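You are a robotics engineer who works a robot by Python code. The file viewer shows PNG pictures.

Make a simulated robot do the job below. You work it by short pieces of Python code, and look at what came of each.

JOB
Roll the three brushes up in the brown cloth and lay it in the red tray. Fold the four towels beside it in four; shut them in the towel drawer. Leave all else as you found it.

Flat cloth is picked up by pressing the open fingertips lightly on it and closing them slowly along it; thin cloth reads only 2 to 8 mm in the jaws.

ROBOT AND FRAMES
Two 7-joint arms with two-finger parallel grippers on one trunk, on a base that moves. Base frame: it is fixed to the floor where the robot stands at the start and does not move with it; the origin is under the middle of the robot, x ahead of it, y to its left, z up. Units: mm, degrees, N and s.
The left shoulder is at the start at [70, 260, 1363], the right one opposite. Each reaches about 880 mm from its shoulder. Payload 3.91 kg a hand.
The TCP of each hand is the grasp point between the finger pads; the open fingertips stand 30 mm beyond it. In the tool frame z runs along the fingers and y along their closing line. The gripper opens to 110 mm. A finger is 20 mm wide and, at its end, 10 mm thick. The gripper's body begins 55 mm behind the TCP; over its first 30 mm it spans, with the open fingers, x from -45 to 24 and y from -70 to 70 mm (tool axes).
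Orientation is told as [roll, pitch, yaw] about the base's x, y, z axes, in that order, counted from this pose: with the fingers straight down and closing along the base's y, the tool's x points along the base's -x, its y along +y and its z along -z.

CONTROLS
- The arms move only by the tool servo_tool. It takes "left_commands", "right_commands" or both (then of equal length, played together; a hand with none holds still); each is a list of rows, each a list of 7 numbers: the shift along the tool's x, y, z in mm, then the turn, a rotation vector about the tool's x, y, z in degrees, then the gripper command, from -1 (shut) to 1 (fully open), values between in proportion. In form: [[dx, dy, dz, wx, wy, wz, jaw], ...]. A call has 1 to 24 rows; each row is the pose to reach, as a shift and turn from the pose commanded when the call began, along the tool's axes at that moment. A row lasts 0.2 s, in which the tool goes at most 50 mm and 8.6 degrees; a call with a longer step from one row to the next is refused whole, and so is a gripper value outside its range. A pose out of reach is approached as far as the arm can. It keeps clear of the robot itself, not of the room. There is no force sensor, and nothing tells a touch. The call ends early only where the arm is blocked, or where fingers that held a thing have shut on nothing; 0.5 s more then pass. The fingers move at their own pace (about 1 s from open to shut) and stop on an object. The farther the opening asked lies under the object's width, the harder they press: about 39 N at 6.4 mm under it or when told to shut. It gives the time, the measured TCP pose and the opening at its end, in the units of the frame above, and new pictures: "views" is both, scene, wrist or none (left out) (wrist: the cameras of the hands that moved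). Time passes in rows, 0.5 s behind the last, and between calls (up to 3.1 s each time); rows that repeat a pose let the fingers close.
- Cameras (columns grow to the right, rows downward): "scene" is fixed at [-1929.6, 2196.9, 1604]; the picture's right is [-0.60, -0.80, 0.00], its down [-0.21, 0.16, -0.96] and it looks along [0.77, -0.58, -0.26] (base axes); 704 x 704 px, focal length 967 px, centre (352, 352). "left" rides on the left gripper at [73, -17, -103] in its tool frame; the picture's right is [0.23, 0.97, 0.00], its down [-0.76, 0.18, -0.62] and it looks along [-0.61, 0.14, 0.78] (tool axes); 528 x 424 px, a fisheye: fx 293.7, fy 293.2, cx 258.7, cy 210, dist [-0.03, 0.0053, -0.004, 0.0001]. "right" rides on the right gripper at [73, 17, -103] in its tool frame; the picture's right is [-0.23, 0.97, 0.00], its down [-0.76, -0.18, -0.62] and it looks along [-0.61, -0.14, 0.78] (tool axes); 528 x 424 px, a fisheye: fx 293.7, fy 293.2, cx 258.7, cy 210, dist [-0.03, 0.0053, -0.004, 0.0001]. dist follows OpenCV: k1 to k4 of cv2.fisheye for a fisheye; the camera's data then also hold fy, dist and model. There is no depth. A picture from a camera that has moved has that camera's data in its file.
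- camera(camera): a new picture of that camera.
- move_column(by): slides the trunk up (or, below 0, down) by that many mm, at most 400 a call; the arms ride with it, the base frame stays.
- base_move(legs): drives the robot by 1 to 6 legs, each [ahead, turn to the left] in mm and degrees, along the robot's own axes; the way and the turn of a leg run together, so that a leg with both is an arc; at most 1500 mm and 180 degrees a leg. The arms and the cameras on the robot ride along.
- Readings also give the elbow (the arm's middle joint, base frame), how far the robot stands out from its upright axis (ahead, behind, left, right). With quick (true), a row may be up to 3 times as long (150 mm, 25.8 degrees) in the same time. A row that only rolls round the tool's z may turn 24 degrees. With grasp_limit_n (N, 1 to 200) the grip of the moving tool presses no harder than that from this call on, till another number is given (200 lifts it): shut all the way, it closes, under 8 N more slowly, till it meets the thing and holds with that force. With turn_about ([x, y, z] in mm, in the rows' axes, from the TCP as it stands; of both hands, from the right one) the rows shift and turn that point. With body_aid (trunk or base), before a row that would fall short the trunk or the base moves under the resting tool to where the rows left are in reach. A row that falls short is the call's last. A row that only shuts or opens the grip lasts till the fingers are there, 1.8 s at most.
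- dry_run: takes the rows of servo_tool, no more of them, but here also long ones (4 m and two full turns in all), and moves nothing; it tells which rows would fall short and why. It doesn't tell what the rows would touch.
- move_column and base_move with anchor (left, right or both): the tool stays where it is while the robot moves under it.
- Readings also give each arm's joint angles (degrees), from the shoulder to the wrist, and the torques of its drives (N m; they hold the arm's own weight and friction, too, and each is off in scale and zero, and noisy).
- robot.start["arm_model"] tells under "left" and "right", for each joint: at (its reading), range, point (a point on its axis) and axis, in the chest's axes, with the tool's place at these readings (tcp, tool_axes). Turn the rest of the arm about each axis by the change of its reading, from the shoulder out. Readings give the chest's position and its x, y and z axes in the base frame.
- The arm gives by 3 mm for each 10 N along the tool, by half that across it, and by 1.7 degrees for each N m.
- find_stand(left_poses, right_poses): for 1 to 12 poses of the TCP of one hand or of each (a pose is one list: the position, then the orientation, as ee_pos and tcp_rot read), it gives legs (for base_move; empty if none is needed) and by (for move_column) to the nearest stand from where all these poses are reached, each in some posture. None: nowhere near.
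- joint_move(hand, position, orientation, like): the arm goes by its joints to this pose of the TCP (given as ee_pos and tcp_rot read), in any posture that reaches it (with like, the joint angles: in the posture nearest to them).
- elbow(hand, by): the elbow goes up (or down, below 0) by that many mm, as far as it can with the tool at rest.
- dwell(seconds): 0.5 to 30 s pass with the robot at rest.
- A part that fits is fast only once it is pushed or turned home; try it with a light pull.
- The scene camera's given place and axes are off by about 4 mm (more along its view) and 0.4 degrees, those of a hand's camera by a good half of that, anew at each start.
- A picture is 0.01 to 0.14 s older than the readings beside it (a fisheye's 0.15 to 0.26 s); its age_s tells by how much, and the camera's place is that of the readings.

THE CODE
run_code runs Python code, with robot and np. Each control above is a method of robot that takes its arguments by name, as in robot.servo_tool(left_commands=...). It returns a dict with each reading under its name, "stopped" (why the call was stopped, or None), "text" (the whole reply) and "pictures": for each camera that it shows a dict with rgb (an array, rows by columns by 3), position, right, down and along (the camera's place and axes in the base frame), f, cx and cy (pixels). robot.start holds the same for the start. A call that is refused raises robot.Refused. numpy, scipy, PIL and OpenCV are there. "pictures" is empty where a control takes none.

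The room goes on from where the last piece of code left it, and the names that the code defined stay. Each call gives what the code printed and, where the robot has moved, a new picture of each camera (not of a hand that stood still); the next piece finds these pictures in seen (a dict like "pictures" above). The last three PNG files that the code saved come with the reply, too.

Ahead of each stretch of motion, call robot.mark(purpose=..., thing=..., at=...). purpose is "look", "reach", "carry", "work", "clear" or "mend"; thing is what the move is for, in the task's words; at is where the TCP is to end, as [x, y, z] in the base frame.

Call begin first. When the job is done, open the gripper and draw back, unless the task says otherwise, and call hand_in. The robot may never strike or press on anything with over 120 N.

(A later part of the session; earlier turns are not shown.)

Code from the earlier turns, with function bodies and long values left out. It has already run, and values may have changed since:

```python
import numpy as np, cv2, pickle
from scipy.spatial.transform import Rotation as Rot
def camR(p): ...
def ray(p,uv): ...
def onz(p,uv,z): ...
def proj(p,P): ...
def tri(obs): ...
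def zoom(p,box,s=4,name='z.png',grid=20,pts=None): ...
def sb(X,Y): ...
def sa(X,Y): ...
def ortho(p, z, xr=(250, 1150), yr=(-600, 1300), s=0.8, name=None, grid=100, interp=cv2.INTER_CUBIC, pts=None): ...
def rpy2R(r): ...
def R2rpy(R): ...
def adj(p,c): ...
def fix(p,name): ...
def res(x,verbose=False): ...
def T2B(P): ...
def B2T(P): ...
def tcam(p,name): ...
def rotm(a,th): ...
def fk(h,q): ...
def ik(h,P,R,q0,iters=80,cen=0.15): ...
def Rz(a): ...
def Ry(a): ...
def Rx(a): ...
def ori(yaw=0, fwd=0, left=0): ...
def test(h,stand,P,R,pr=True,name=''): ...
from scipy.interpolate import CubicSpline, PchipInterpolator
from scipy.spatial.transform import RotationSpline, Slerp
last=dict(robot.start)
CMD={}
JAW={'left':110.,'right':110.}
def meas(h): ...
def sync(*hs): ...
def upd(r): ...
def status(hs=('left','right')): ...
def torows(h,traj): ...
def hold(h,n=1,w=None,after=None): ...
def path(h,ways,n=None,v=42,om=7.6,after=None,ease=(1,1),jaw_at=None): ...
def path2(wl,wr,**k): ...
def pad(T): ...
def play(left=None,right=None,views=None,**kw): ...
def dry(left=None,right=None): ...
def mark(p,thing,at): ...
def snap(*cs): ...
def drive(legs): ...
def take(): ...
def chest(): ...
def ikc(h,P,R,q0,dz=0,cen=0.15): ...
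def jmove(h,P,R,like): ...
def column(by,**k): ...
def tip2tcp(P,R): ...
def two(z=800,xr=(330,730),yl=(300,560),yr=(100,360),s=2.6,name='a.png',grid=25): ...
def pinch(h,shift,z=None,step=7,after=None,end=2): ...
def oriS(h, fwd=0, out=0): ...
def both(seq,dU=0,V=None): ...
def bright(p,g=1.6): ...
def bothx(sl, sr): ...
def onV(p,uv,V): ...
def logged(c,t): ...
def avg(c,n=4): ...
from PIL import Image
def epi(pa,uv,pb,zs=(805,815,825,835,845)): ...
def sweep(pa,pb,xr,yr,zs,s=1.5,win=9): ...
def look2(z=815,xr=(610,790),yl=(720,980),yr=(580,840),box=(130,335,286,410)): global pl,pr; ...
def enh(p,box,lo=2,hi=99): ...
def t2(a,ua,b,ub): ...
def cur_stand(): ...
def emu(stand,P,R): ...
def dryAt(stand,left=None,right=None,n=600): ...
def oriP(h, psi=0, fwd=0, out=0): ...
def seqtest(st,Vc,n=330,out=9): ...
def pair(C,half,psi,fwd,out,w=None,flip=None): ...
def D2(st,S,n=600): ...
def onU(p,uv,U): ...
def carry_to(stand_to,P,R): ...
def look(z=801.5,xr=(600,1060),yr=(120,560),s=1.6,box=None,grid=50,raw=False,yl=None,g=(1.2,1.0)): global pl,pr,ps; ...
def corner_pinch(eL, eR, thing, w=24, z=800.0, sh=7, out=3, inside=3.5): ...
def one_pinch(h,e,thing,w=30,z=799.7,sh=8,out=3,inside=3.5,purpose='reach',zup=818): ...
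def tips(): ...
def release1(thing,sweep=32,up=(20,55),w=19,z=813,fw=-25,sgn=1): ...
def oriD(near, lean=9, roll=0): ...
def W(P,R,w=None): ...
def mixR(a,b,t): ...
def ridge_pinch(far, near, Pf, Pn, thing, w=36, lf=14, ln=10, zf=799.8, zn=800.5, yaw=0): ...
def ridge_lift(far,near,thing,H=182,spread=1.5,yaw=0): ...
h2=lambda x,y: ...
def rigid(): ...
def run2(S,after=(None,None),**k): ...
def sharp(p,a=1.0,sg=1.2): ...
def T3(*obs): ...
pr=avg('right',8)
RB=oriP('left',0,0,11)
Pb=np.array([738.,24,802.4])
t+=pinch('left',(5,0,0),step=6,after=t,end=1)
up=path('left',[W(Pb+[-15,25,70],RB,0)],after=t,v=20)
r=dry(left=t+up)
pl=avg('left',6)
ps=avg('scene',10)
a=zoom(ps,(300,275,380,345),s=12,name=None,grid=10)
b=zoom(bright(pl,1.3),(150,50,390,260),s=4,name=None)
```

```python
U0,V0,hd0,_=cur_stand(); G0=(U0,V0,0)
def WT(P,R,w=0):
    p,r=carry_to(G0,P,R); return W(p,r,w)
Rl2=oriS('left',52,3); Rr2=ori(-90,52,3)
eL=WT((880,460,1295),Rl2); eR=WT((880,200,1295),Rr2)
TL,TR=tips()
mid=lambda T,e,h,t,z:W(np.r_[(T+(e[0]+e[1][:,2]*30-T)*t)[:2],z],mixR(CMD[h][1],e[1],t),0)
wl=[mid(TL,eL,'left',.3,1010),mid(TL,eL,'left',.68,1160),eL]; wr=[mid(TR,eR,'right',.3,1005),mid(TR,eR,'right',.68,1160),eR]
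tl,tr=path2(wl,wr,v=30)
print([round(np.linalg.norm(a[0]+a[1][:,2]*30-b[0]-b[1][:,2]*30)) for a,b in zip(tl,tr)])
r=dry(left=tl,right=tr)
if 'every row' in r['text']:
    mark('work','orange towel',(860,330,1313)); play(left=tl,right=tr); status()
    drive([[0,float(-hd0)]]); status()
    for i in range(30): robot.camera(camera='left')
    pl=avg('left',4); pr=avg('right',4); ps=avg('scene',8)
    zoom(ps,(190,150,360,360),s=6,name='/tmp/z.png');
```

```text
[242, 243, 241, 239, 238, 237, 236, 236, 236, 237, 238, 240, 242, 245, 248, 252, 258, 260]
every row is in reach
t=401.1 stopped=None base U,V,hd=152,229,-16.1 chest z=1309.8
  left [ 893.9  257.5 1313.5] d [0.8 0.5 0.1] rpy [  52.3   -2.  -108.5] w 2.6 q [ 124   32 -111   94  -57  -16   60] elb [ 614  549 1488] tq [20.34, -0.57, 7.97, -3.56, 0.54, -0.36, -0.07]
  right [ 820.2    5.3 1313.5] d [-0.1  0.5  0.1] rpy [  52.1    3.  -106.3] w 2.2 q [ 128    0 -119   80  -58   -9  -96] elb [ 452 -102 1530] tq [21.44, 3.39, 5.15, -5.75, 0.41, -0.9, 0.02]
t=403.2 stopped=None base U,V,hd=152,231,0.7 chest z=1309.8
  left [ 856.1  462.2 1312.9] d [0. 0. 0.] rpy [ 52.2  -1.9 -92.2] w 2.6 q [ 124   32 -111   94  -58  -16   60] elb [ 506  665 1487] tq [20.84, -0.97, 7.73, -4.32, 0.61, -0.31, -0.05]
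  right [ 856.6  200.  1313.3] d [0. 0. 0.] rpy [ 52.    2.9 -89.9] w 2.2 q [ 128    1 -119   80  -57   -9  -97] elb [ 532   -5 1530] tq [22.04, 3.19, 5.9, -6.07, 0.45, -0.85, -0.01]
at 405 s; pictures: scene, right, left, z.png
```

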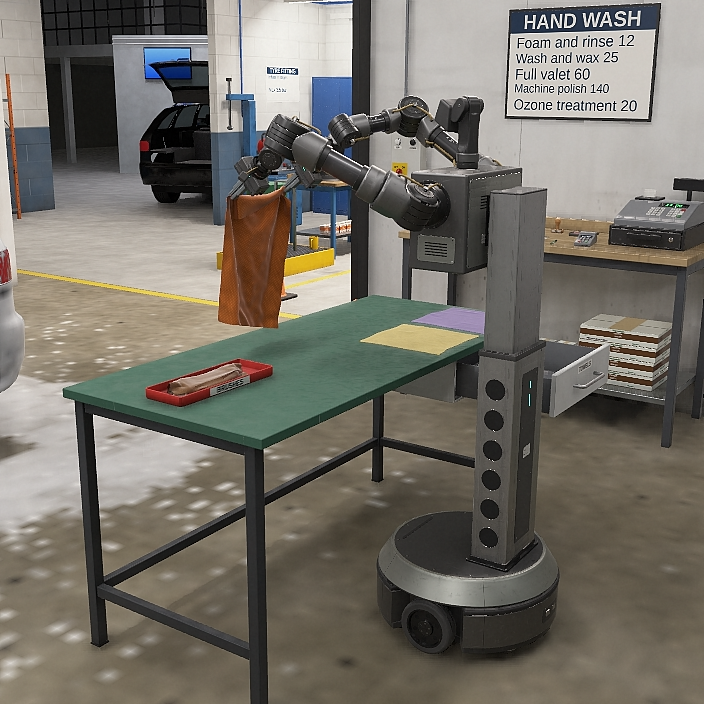

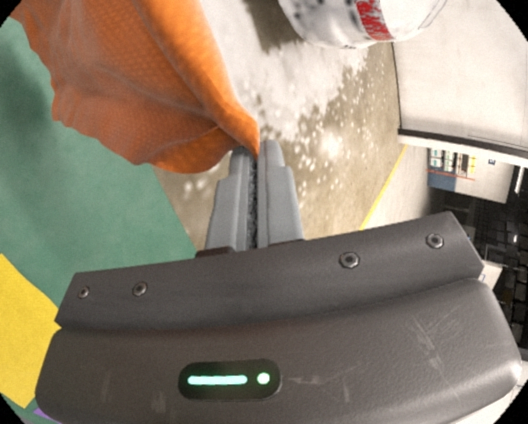

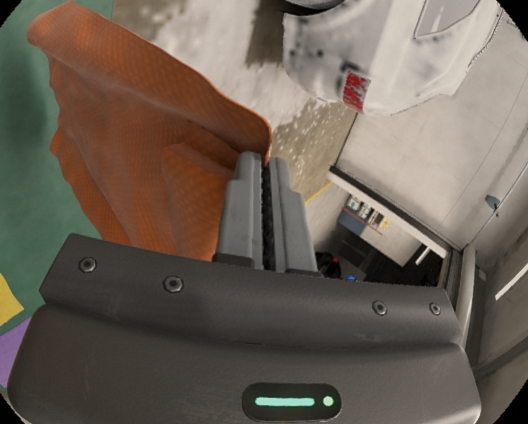

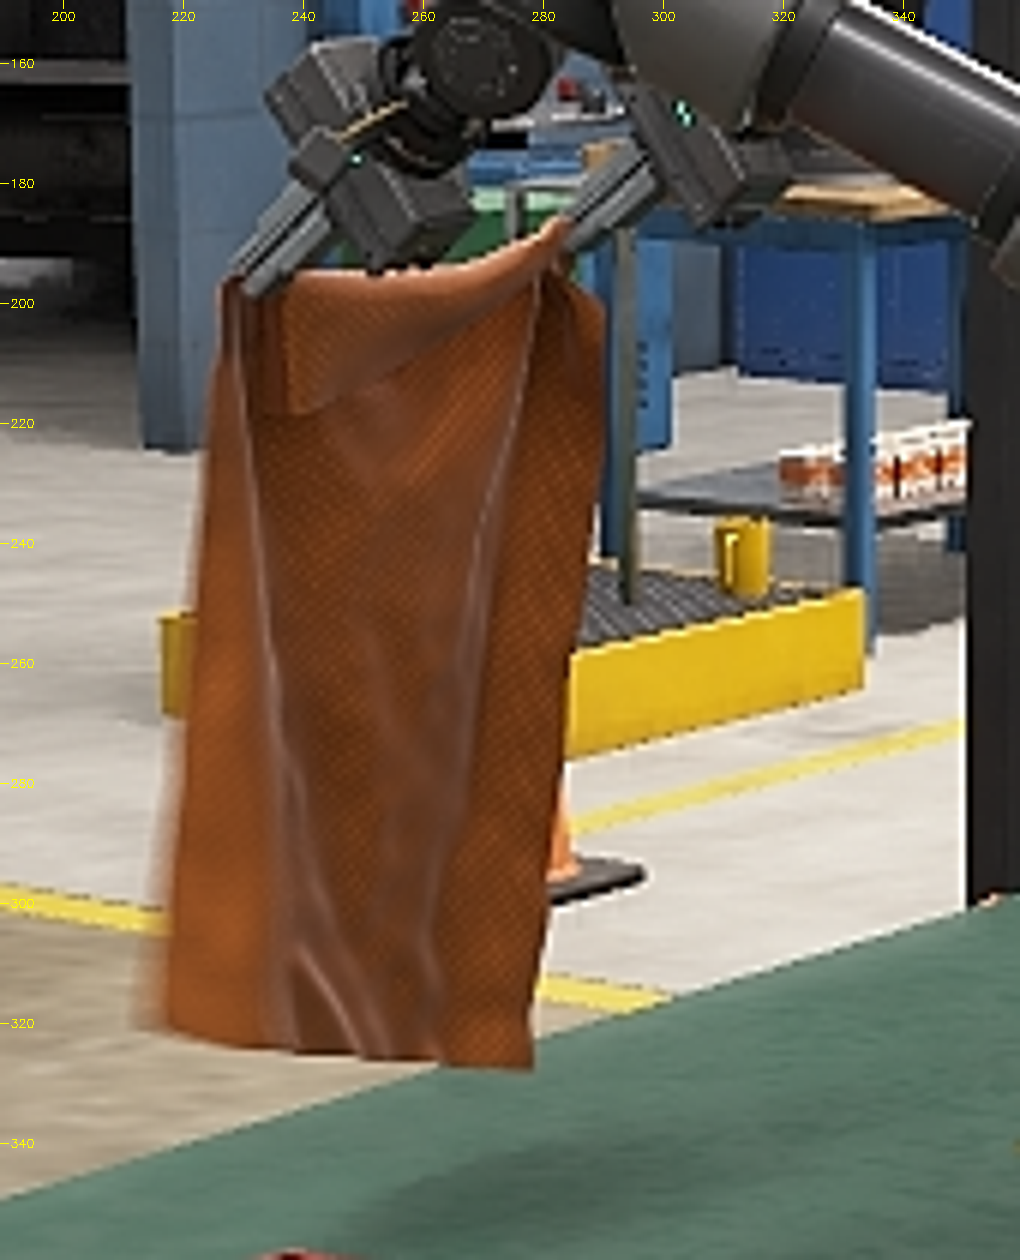

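```python
oR=lambda fw,out=3:ori(-90,fw,0)@Ry(0) if out==0 else oriS('right',fw,out)@Rz(180)
R_=[(945,198,1252,54),(955,198,1243,54),(880,198,1220,50),(780,198,1138,38),(640,198,1000,16),(530,198,905,-4),(472,198,872,-12)]
L_=[(945,467,1205,54),(955,468,1191,54),(885,468,1168,50),(792,468,1088,38),(662,468,955,16),(575,468,892,-4),(527,468,880,-12)]
wl=[W(p[:3],oriS('left',p[3],3),0) for p in L_]; wr=[W(p[:3],oR(p[3]),0) for p in R_]
def lockstep(wl,wr,v=30,om=7.5,ease=(1,1),after=(None,None)):
    """both hands pass their way-points at the same moments"""
    cur=[after[i][-1] if after[i] else (*CMD[h],JAW[h]) for i,h in enumerate(('left','right'))]
    Ws=[[c]+[(np.array(w[0],float),w[1],w[2] if w[2] is not None else c[2]) for w in ws] for c,ws in zip(cur,(wl,wr))]
    d=[max(max(np.linalg.norm(X[i+1][0]-X[i][0])/v,np.degrees(Rot.from_matrix(X[i][1].T@X[i+1][1]).magnitude())/om,.05) for X in Ws) for i in range(len(wl))]
    s=np.r_[0,np.cumsum(d)]; n=int(np.ceil(s[-1]+.9*sum(ease))); t=np.arange(n)+.5; sp=np.ones(n)
    if ease[0]: sp=np.minimum(sp,t/1.8)
    if ease[1]: sp=np.minimum(sp,(n-t)/1.8)
    u=np.minimum(np.cumsum(sp)/sp.sum()*s[-1],s[-1]); out=[]
    for X in Ws:
        Pp=PchipInterpolator(s,np.array([w[0] for w in X])); Rs=Slerp(s,Rot.from_matrix([w[1] for w in X]))
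        out.append([(Pp(x),Rs(x).as_matrix(),float(np.interp(x,s,[w[2] for w in X]))) for x in u])
    return out
tipd=lambda tl,tr:[round(np.linalg.norm(a[0]+a[1][:,2]*30-b[0]-b[1][:,2]*30)) for a,b in zip(tl,tr)]
tl,tr=lockstep(wl,wr,v=30); print(len(tl),tipd(tl,tr))
r=dry(left=tl,right=tr)
if 'every row' in r['text']:
    mark('work','orange towel',(500,333,905)); play(left=tl,right=tr); status()
    look(803,xr=(420,1000),yr=(100,400),yl=(280,580),s=1.5,grid=50,box=(200,280,400,390),raw=True)
```

```text
26 [261, 264, 267, 271, 274, 275, 275, 275, 275, 275, 275, 275, 275, 275, 275, 275, 275, 275, 274, 274, 274, 274, 274, 275, 275, 276]
every row is in reach
t=414.0 stopped=None base U,V,hd=152,231,0.7 chest z=1301.4
  left [532.7 470.4 909.5] d [-0.5  0.8  0.2] rpy [-12.3  -2.9 -89.4] w 2.6 q [  91   34 -123  117  -59   -1   79] elb [ 548  680 1292] tq [17.93, 0.4, 5.55, 0.3, -0.16, 0.28, -0.11]
  right [477.9 196.9 901.2] d [-0.3  0.4 -0.1] rpy [-12.    2.8 -90.5] w 2.2 q [  89    1 -122  114  -54   -3  -70] elb [ 602   -6 1280] tq [19.05, -1.69, 7.19, 0.23, 0.26, 0.27, 0.08]
at 414 s; pictures: scene, right, left, o.png, left_now.png, right_now.png
```

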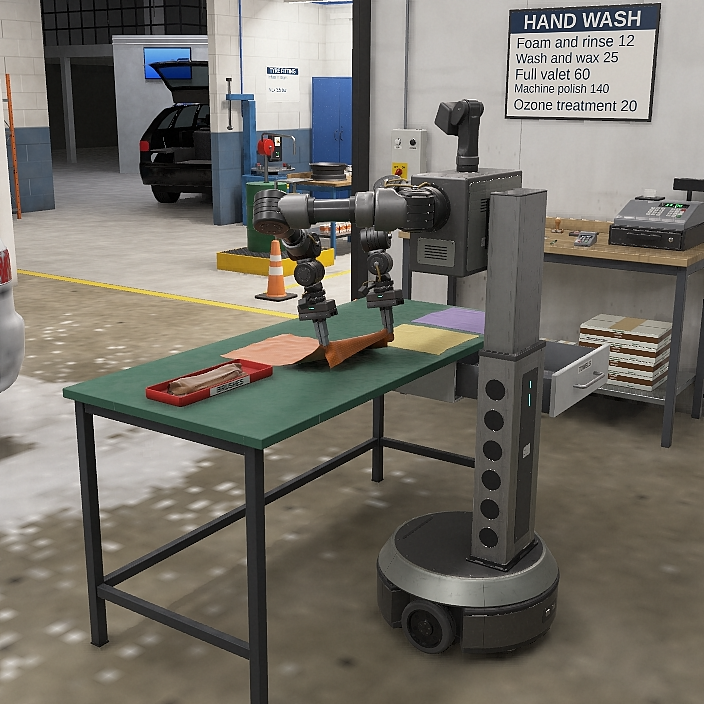

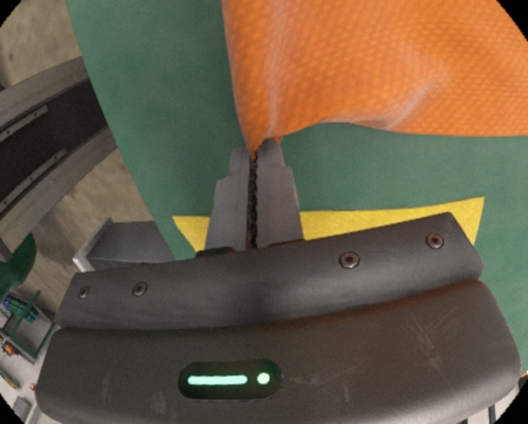

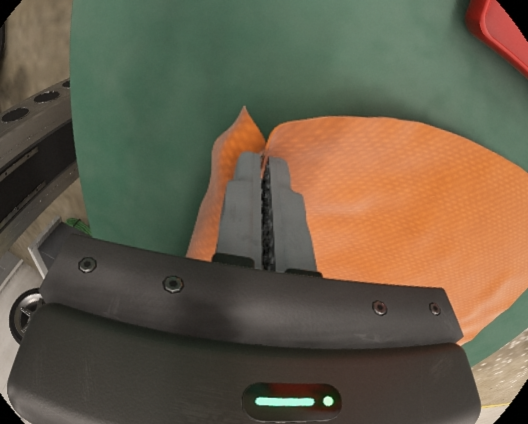

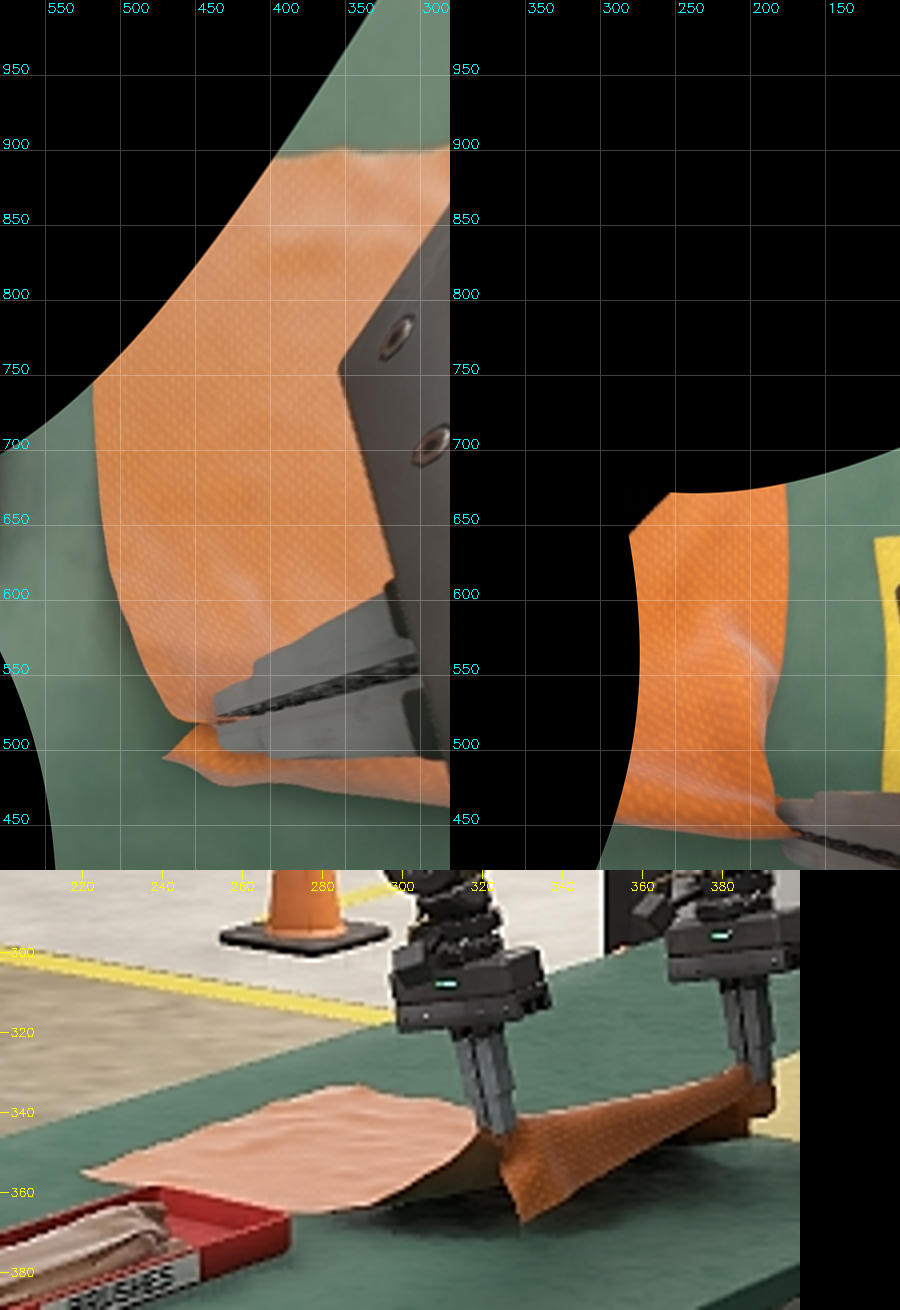

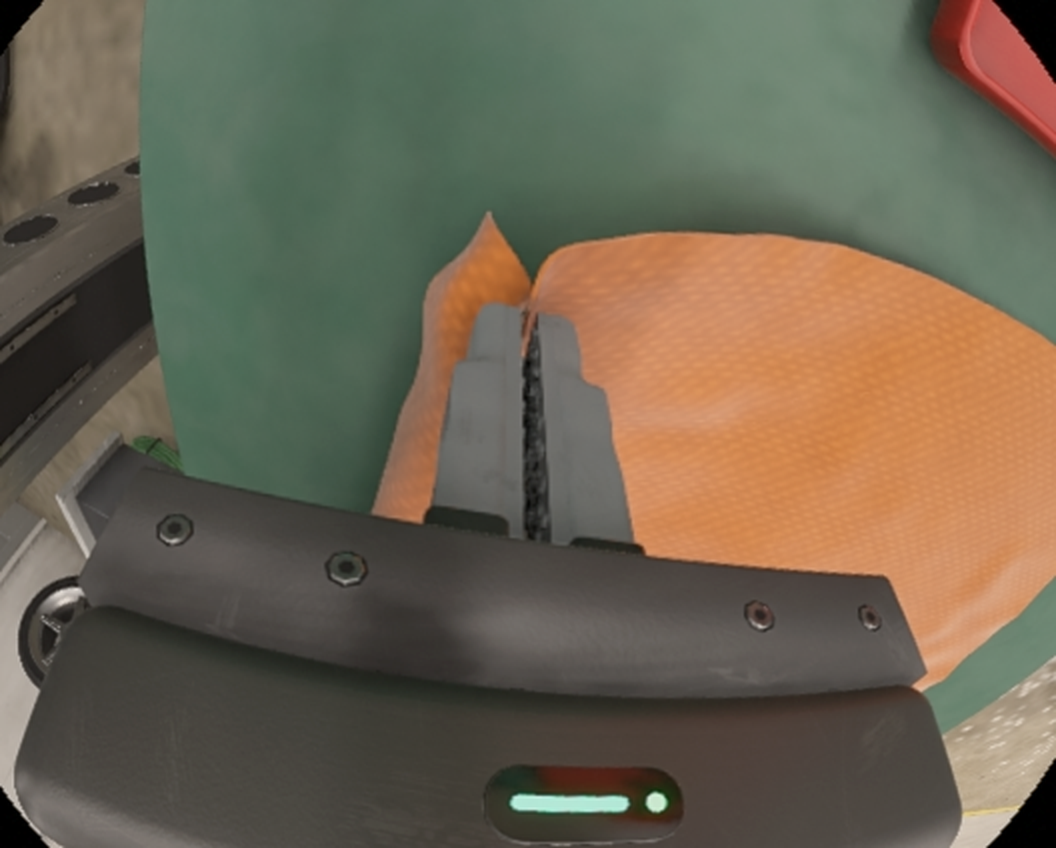

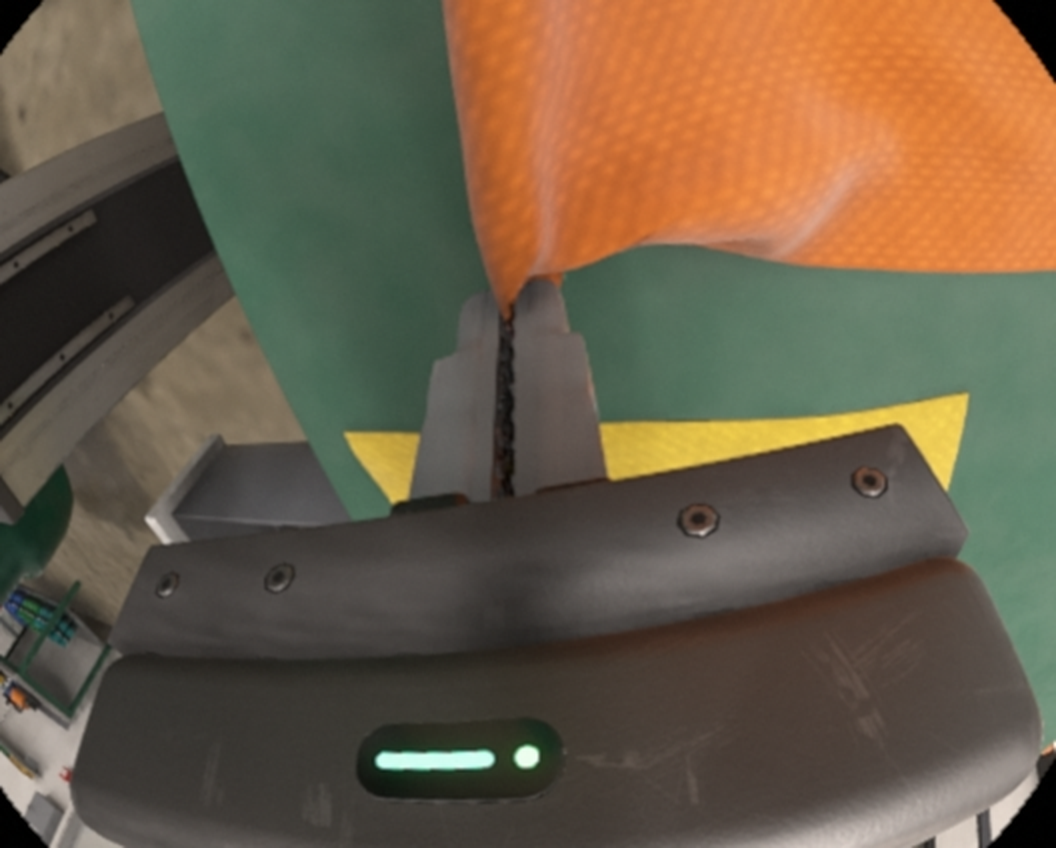

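```python
ps=avg('scene',16)
print(np.round(onz(ps,np.array([[220,355],[290,334],[284,333.5],[270,364.5]]),802)))
T3((pl,h2(489,212)),(ps,(330,367.5)))
zoom(ps,(315,315,405,375),s=14,name='/tmp/z.png',grid=10);
```

```text
[[895. 521. 802.]
 [884. 178. 802.]
 [905. 185. 802.]
 [699. 515. 802.]]
[498.9 478.6 817.9] 2.2
at 414 s; pictures: z.png
```

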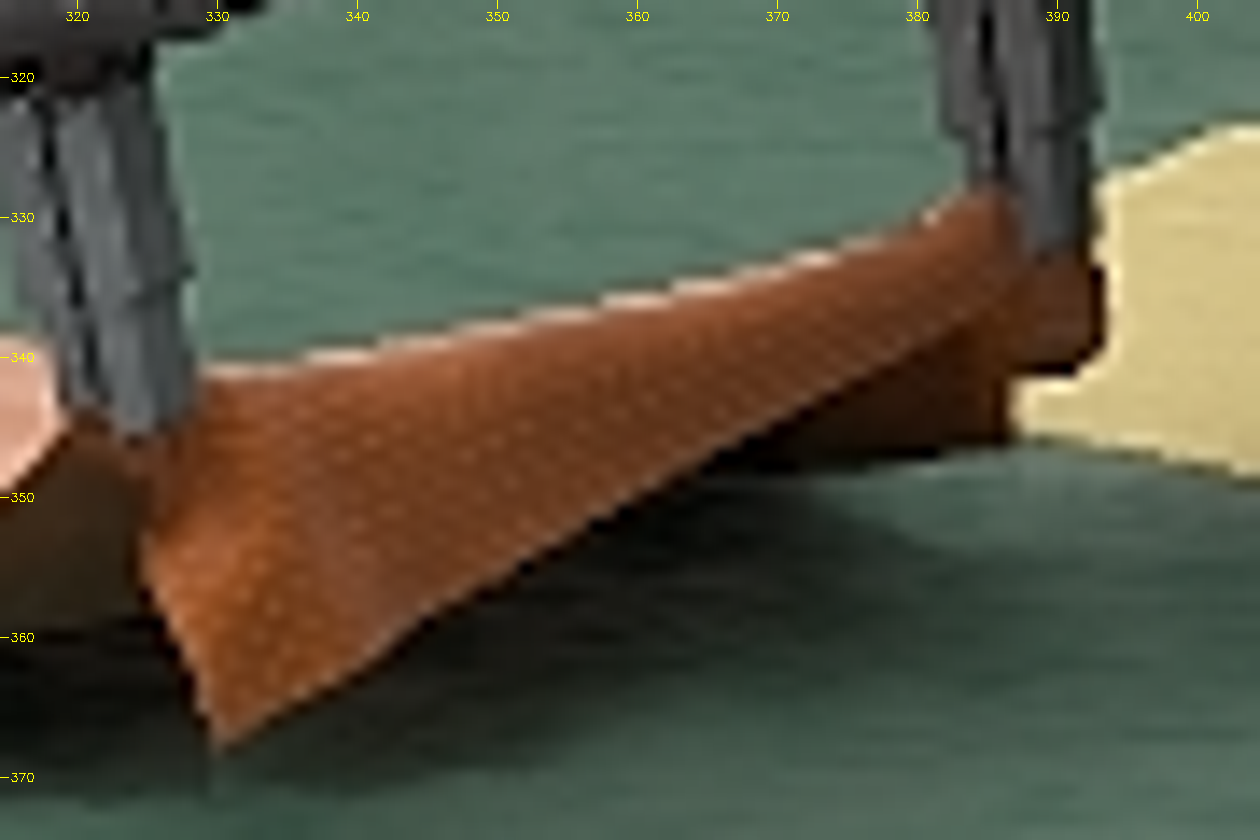

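```python
wl=[W((548,476,860),oriS('left',-6,3),0),W((575,490,832),oriS('left',2,3),0),W((592,498,813),oriS('left',8,3),0)]
wr=[W((480,212,845),oR(-8),0),W((493,236,826),oR(-3),0),W((504,252,813),oR(0),0)]
tl,tr=lockstep(wl,wr,v=16); print(tipd(tl,tr))
ol=[W((590,499,813),oriS('left',8,3),30),W((585,500,814),oriS('left',8,3),30)]; orr=[W((503,250,813),oR(0),30),W((502,248,814),oR(0),30)]
a,b=lockstep([W((570,503,845),oriS('left',5,3),30),W((545,500,900),oriS('left',0,4),30)],[W((498,240,845),oR(0),30),W((500,215,900),oR(0),30)],after=(ol,orr),v=28)
r=dry(left=tl+ol+a,right=tr+orr+b)
if 'every row' in r['text']:
    mark('work','orange towel',(548,375,843)); play(left=tl,right=tr)
    mark('clear','orange towel',(520,358,930)); play(left=ol+a,right=orr+b); status()
    look(803,xr=(400,720),yr=(100,350),yl=(330,580),s=2.4,grid=50,box=(240,300,420,390),raw=True)
```

```text
[275, 274, 273, 271, 268, 265, 262, 261]
every row is in reach
t=418.2 stopped=None base U,V,hd=152,231,0.7 chest z=1301.6
  left [544.3 502.9 930.3] d [-0.7  0.8  0.4] rpy [  0.1  -4.1 -90. ] w 30.0 q [  93   43 -121  125  -60  -14   77] elb [ 514  730 1299] tq [16.64, 0.69, 5.69, 0.7, 0.11, 0.2, -0.11]
  right [500.4 213.7 930.4] d [0.4 0.3 0.4] rpy [ -0.1   3.1 -89.9] w 30.3 q [  92   -2 -117  118  -62  -12  -63] elb [ 601   13 1298] tq [18.58, -1.3, 7.46, -0.14, 0.16, 0.04, -0.02]
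at 418 s; pictures: scene, right, left, o.png, left_now.png, right_now.png
```

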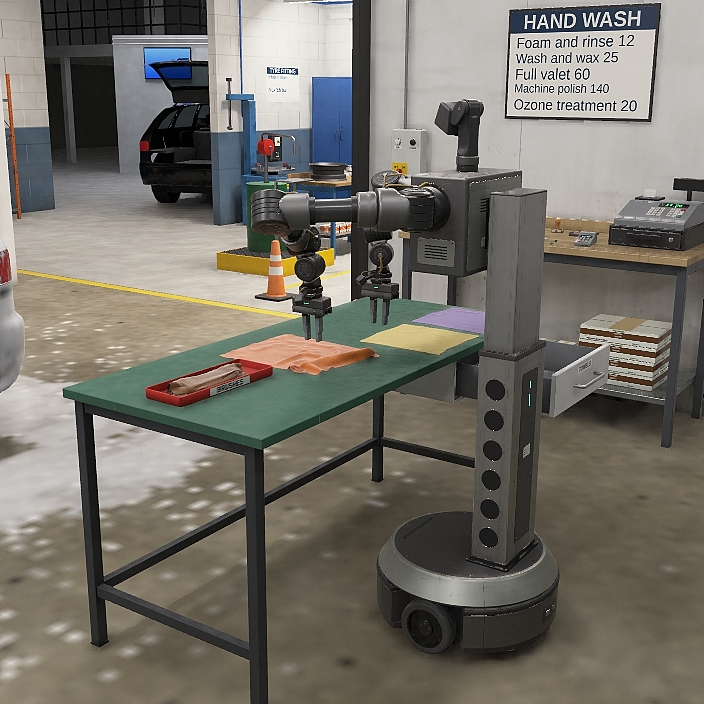

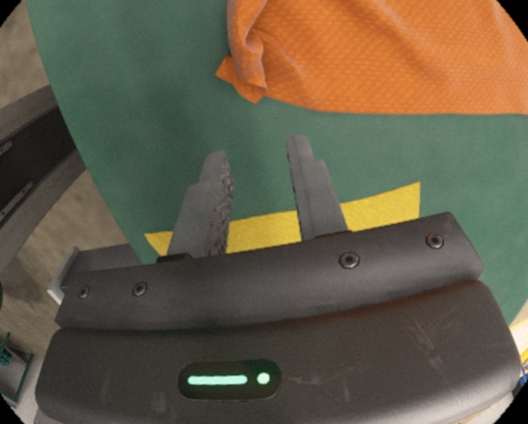

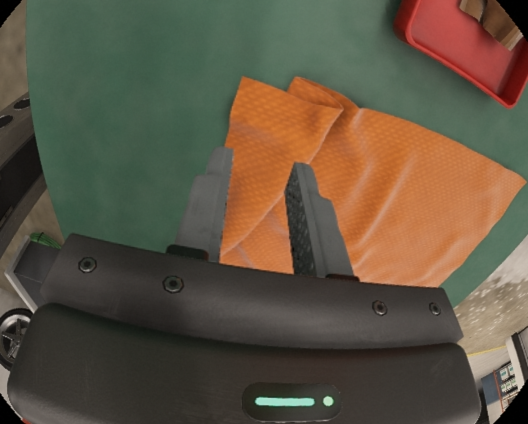

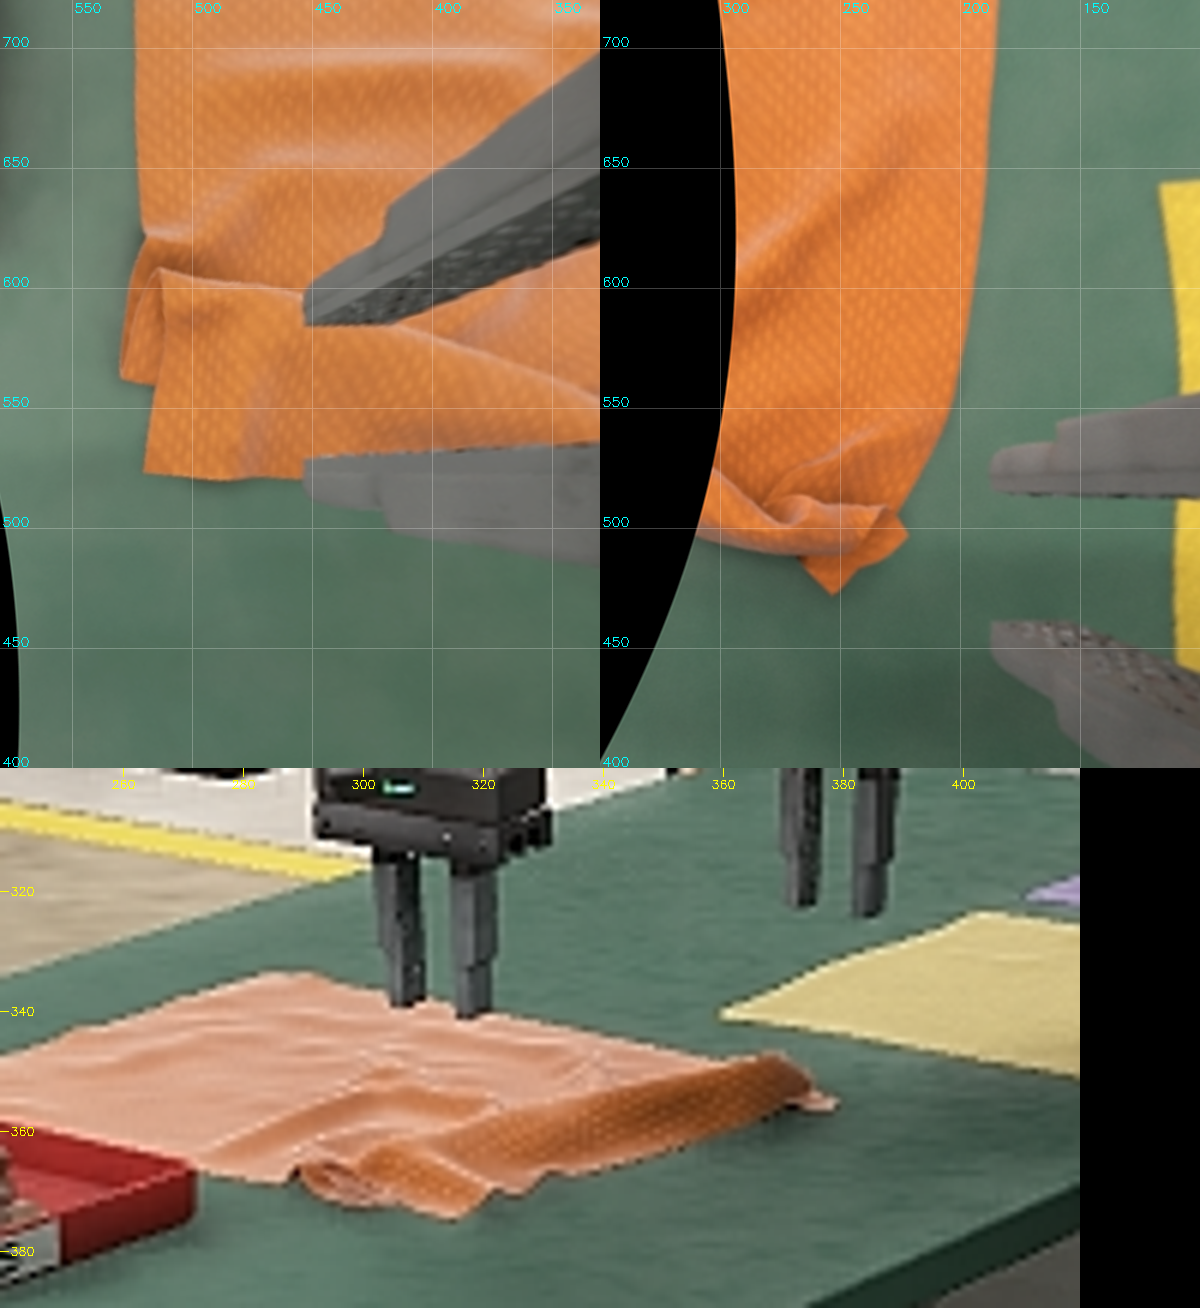

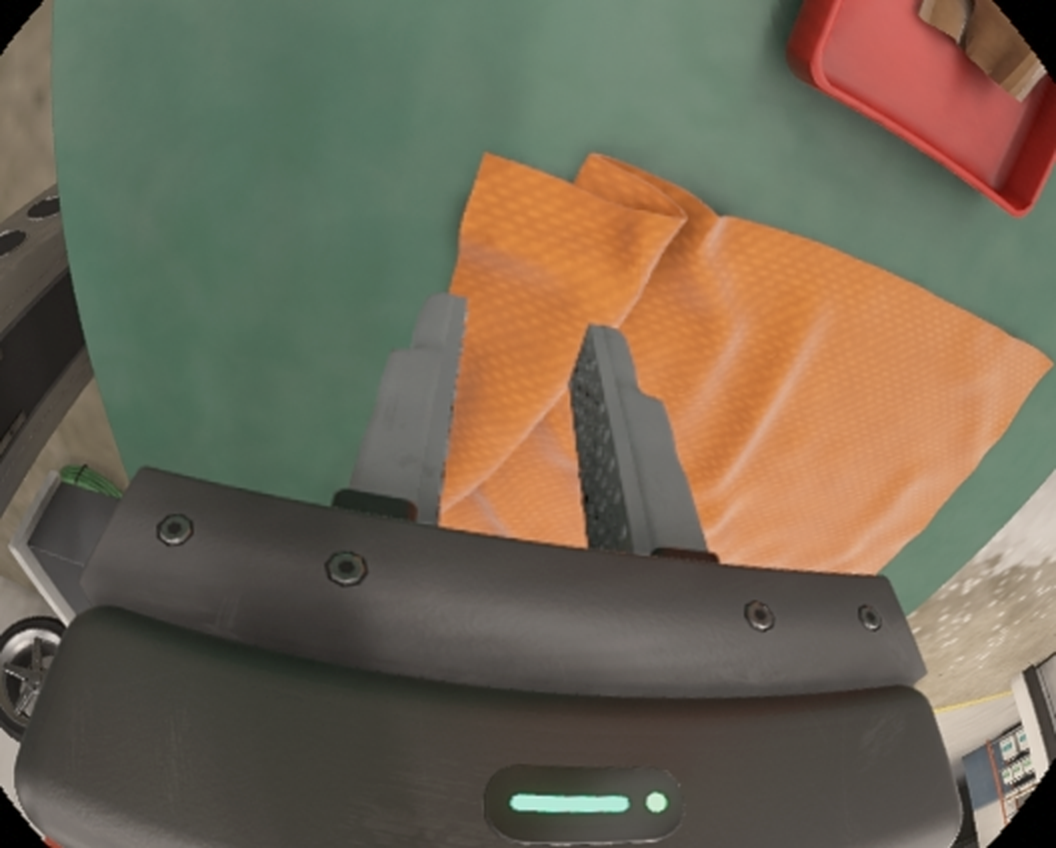

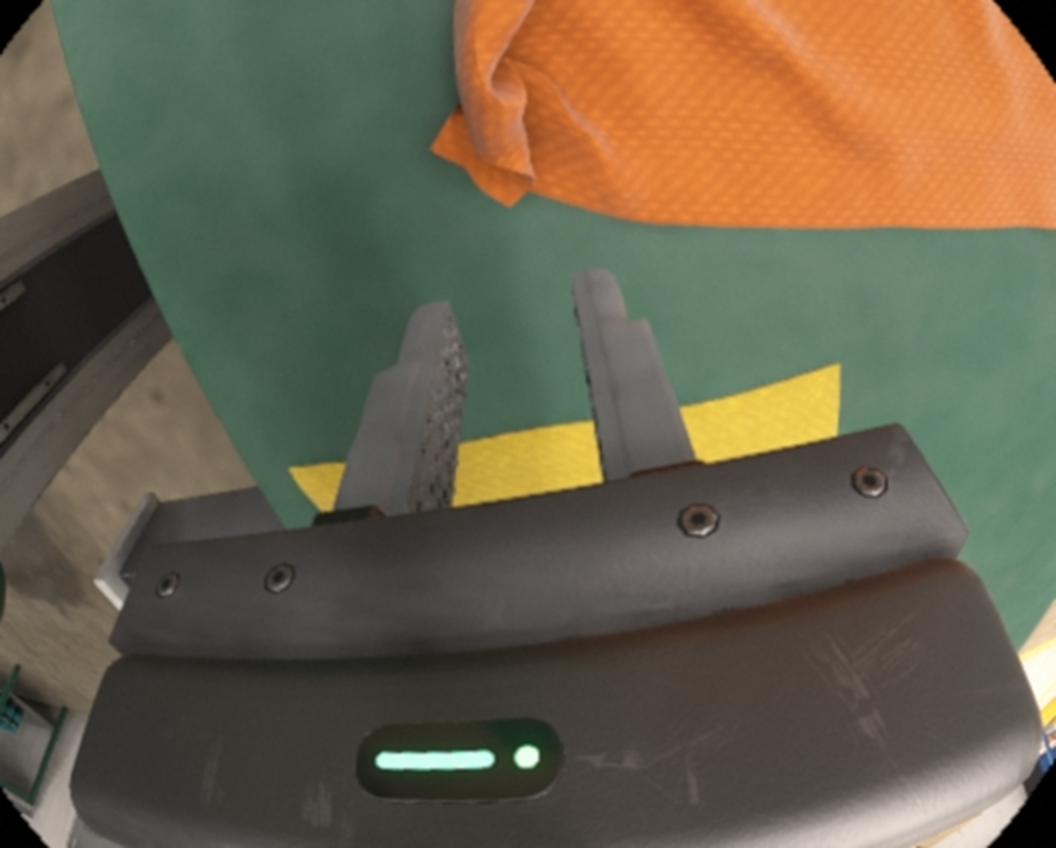

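```python
pr=avg('right',20); ps=avg('scene',20); PA=pr
a=ortho(sharp(pr,1.2),803,xr=(455,565),yr=(190,310),s=8,grid=10)
b=zoom(ps,(352,340,384,362),s=28,name=None,grid=5); b=np.pad(b,((0,a.shape[0]-b.shape[0]),(0,0),(0,0)))
Image.fromarray(np.hstack([a,b])).save('/tmp/z.png')
T3((pr,h2(431,149)),(ps,(379,355.5)))
```

```text
[473.6 253.6 807.9] 0.2
at 418 s; pictures: z.png
```

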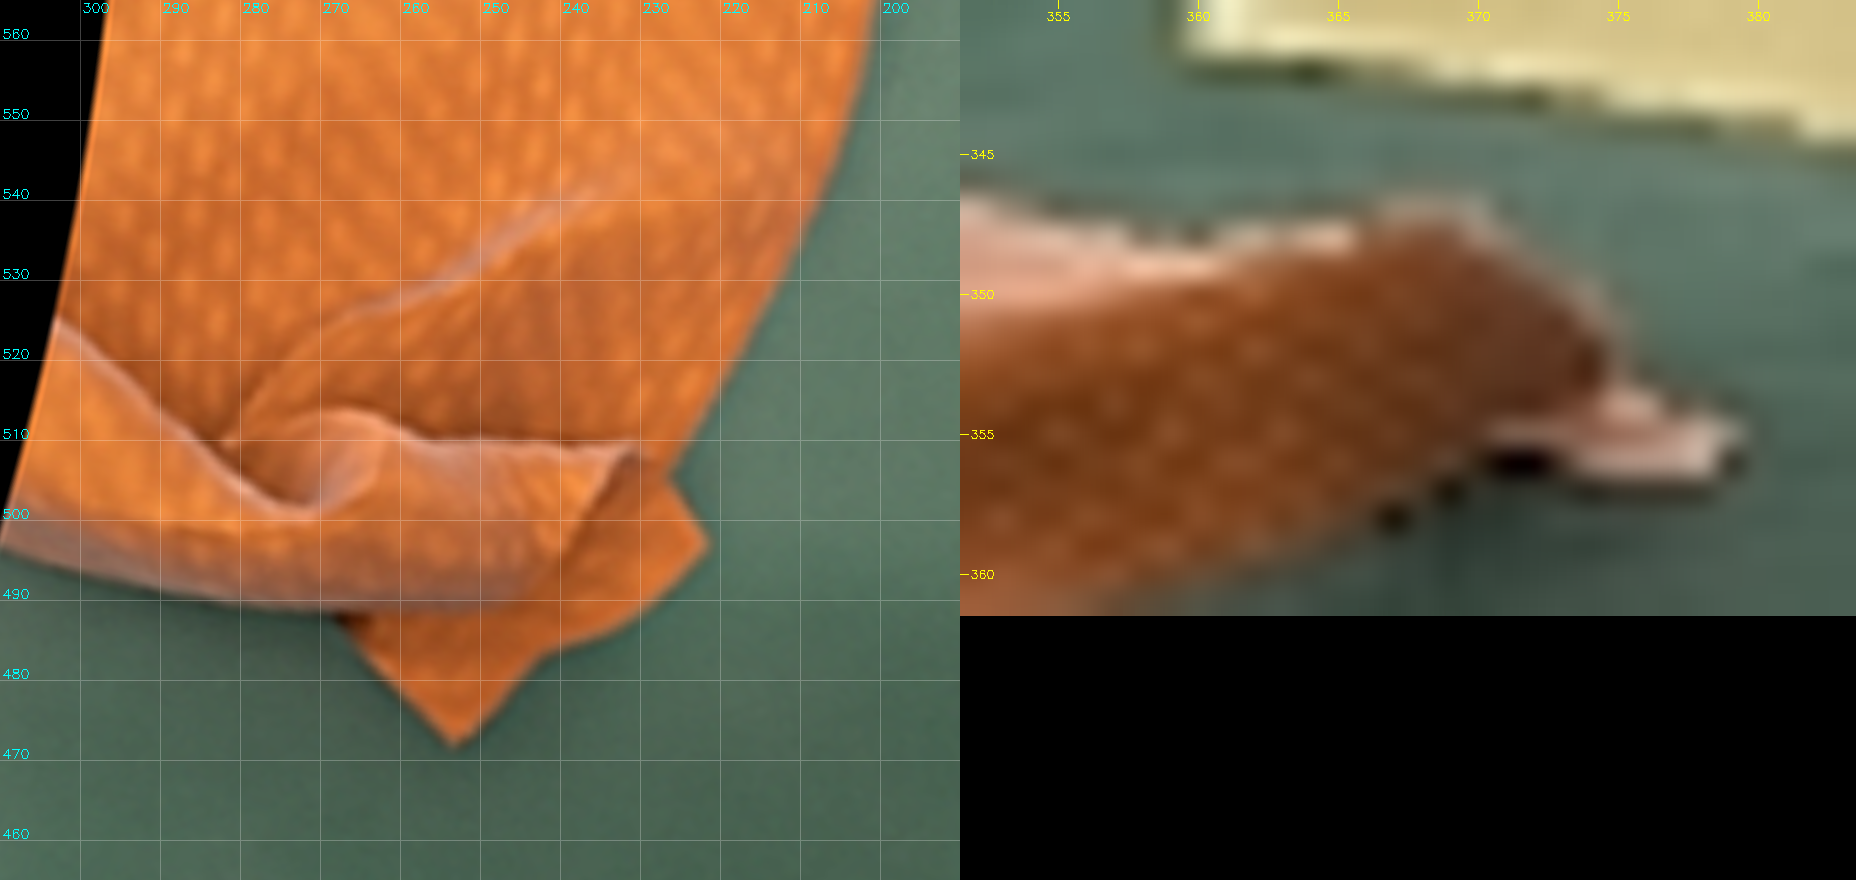

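```python
RL=oriS('left',0,3); RR=ori(180,-4,0)
PL=np.array([521+3+13.5,505,799.8]); PR=np.array([479,252,800.3])
wl=[W(PL+[0,0,45],RL,27),W(PL+[0,0,18],RL,27),W(PL,RL,27)]
wr=[W(PR+[-2,-8,55],mixR(CMD['right'][1],RR,.85),31),W(PR+[-3,0,18],RR,31),W(PR,RR,31)]
tl,tr=lockstep(wl,wr,v=18,om=8.2)
tl+=pinch('left',(7,0,0),step=4,after=tl,end=1); tr+=pinch('right',(3,-6,0),step=4.6,after=tr,end=1)
print(len(tl),len(tr))
r=dry(left=tl,right=tr); assert 'every row' in r['text']
mark('reach','orange towel',(PL+PR)/2+[0,0,30]); play(left=tl,right=tr); status()
pl=avg('left',4); pr=avg('right',4)
Image.fromarray(np.hstack([zoom(bright(pl,1.2),(190,90,340,220),s=5,name=None),zoom(pr,(190,90,340,220),s=5,name=None)])).save('/tmp/z.png')
```

```text
20 20
every row is in reach
t=422.5 stopped=None base U,V,hd=152,231,0.7 chest z=1301.6
  left [543.  506.8 832.8] d [-1.5  0.3  3. ] rpy [  0.3  -2.8 -90.1] w 0.0 q [  80   40 -123  113  -52  -21   67] elb [ 517  715 1229] tq [15.1, 1.24, 4.0, 0.07, 0.03, 0.06, -0.09]
  right [483.2 247.5 832.9] d [-0.9  1.5  2.7] rpy [ -0.2  -4.  179.8] w 3.3 q [  75   -7 -117   98  -66  -15   15] elb [ 578   45 1189] tq [16.29, -1.96, 4.61, -0.4, -0.26, -0.01, -0.02]
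at 422 s; pictures: scene, right, left, z.png
```

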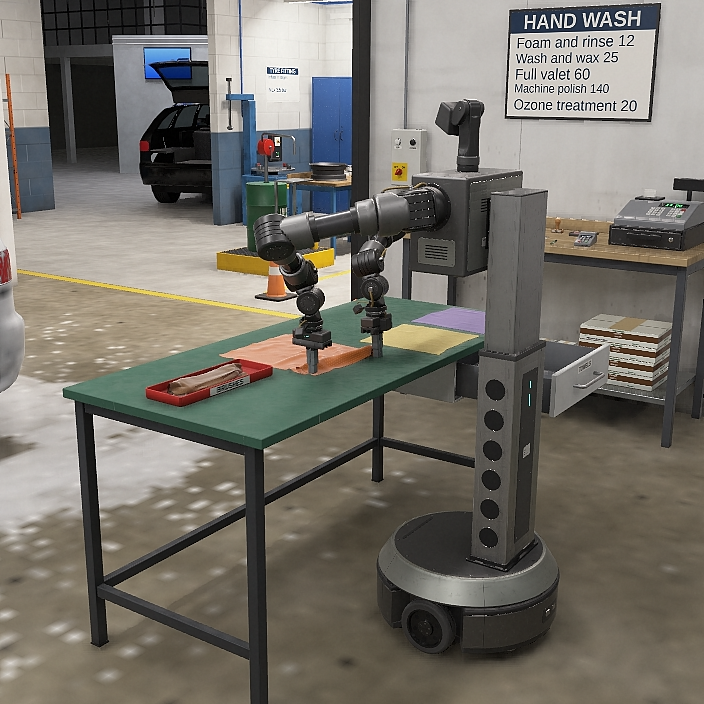

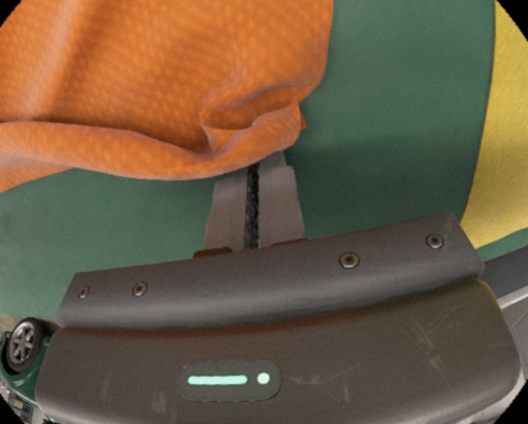

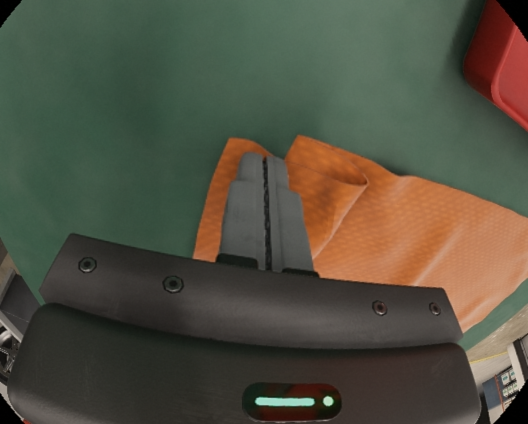

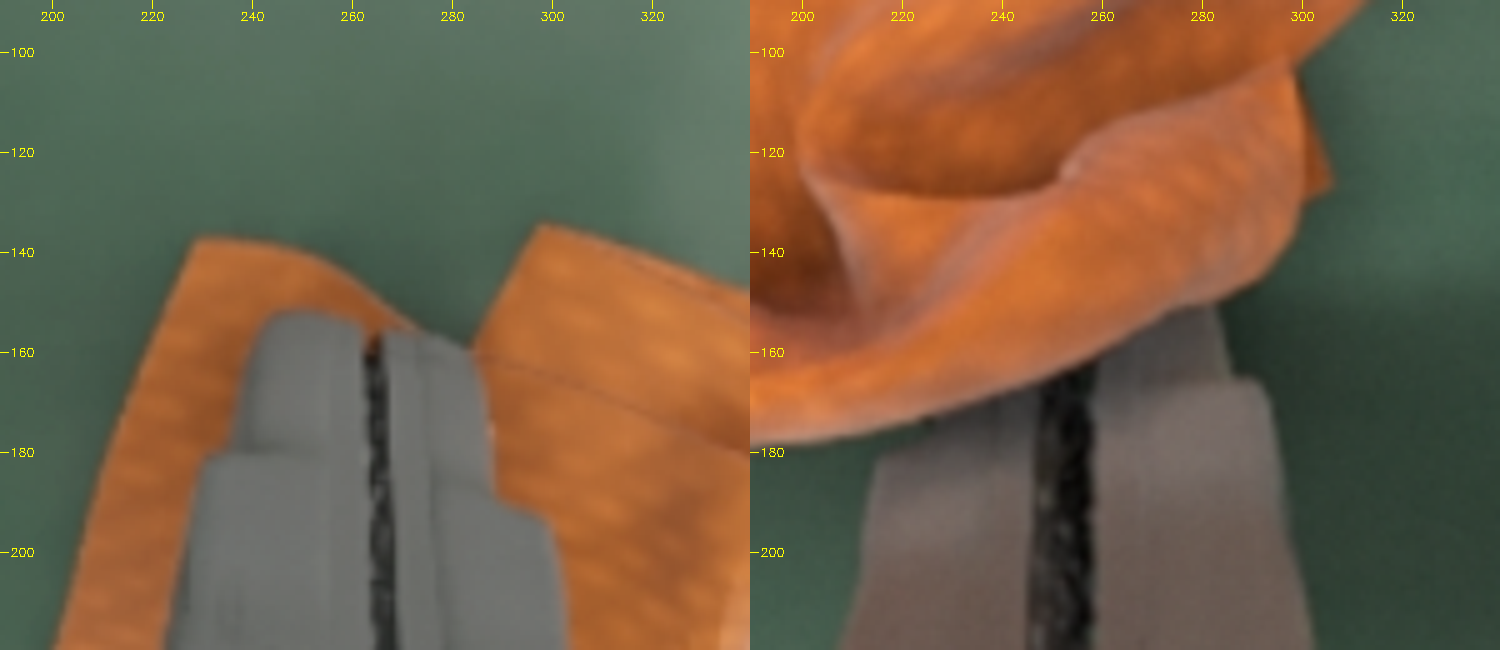

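```python
e=onz(pl,np.array([[228.5,137.5],[217,170],[205,210],[298,134.5],[284,160]]),803); print(np.round(e,1))
Ue=e[1][0]; RL=oriS('left',3,3)
PL=np.array([Ue-3+14,503,800.6])
t=path('left',[W((543,505,811),RL,16),W(PL+[0,0,10],RL,28),W(PL+[0,0,4],RL,28),W(PL,RL,28)],v=7)
t+=hold('left',1,after=t)+pinch('left',(7,0,0),step=4,after=t,end=1)
r=dry(left=t); assert 'every row' in r['text']
mark('mend','orange towel',PL+[0,0,30]); play(left=t); status(('left',))
pl=avg('left',4); zoom(bright(pl,1.2),(190,90,340,220),s=5,name='/tmp/z.png');
```

```text
[[522.6 521.9 803. ]
 [519.9 502.1 803. ]
 [516.8 473.3 803. ]
 [554.4 531.1 803. ]
 [551.7 515.6 803. ]]
every row is in reach
t=425.6 stopped=None base U,V,hd=152,231,0.7 chest z=1301.6
  left [534.9 504.7 832.9] d [-1.4  0.1  2.4] rpy [  3.3  -3.3 -90.3] w 4.1 q [  78   41 -123  116  -51  -27   67] elb [ 510  722 1224] tq [15.65, 1.91, 3.98, 0.8, -0.17, 0.04, -0.06]
at 426 s; pictures: scene, left, z.png
```

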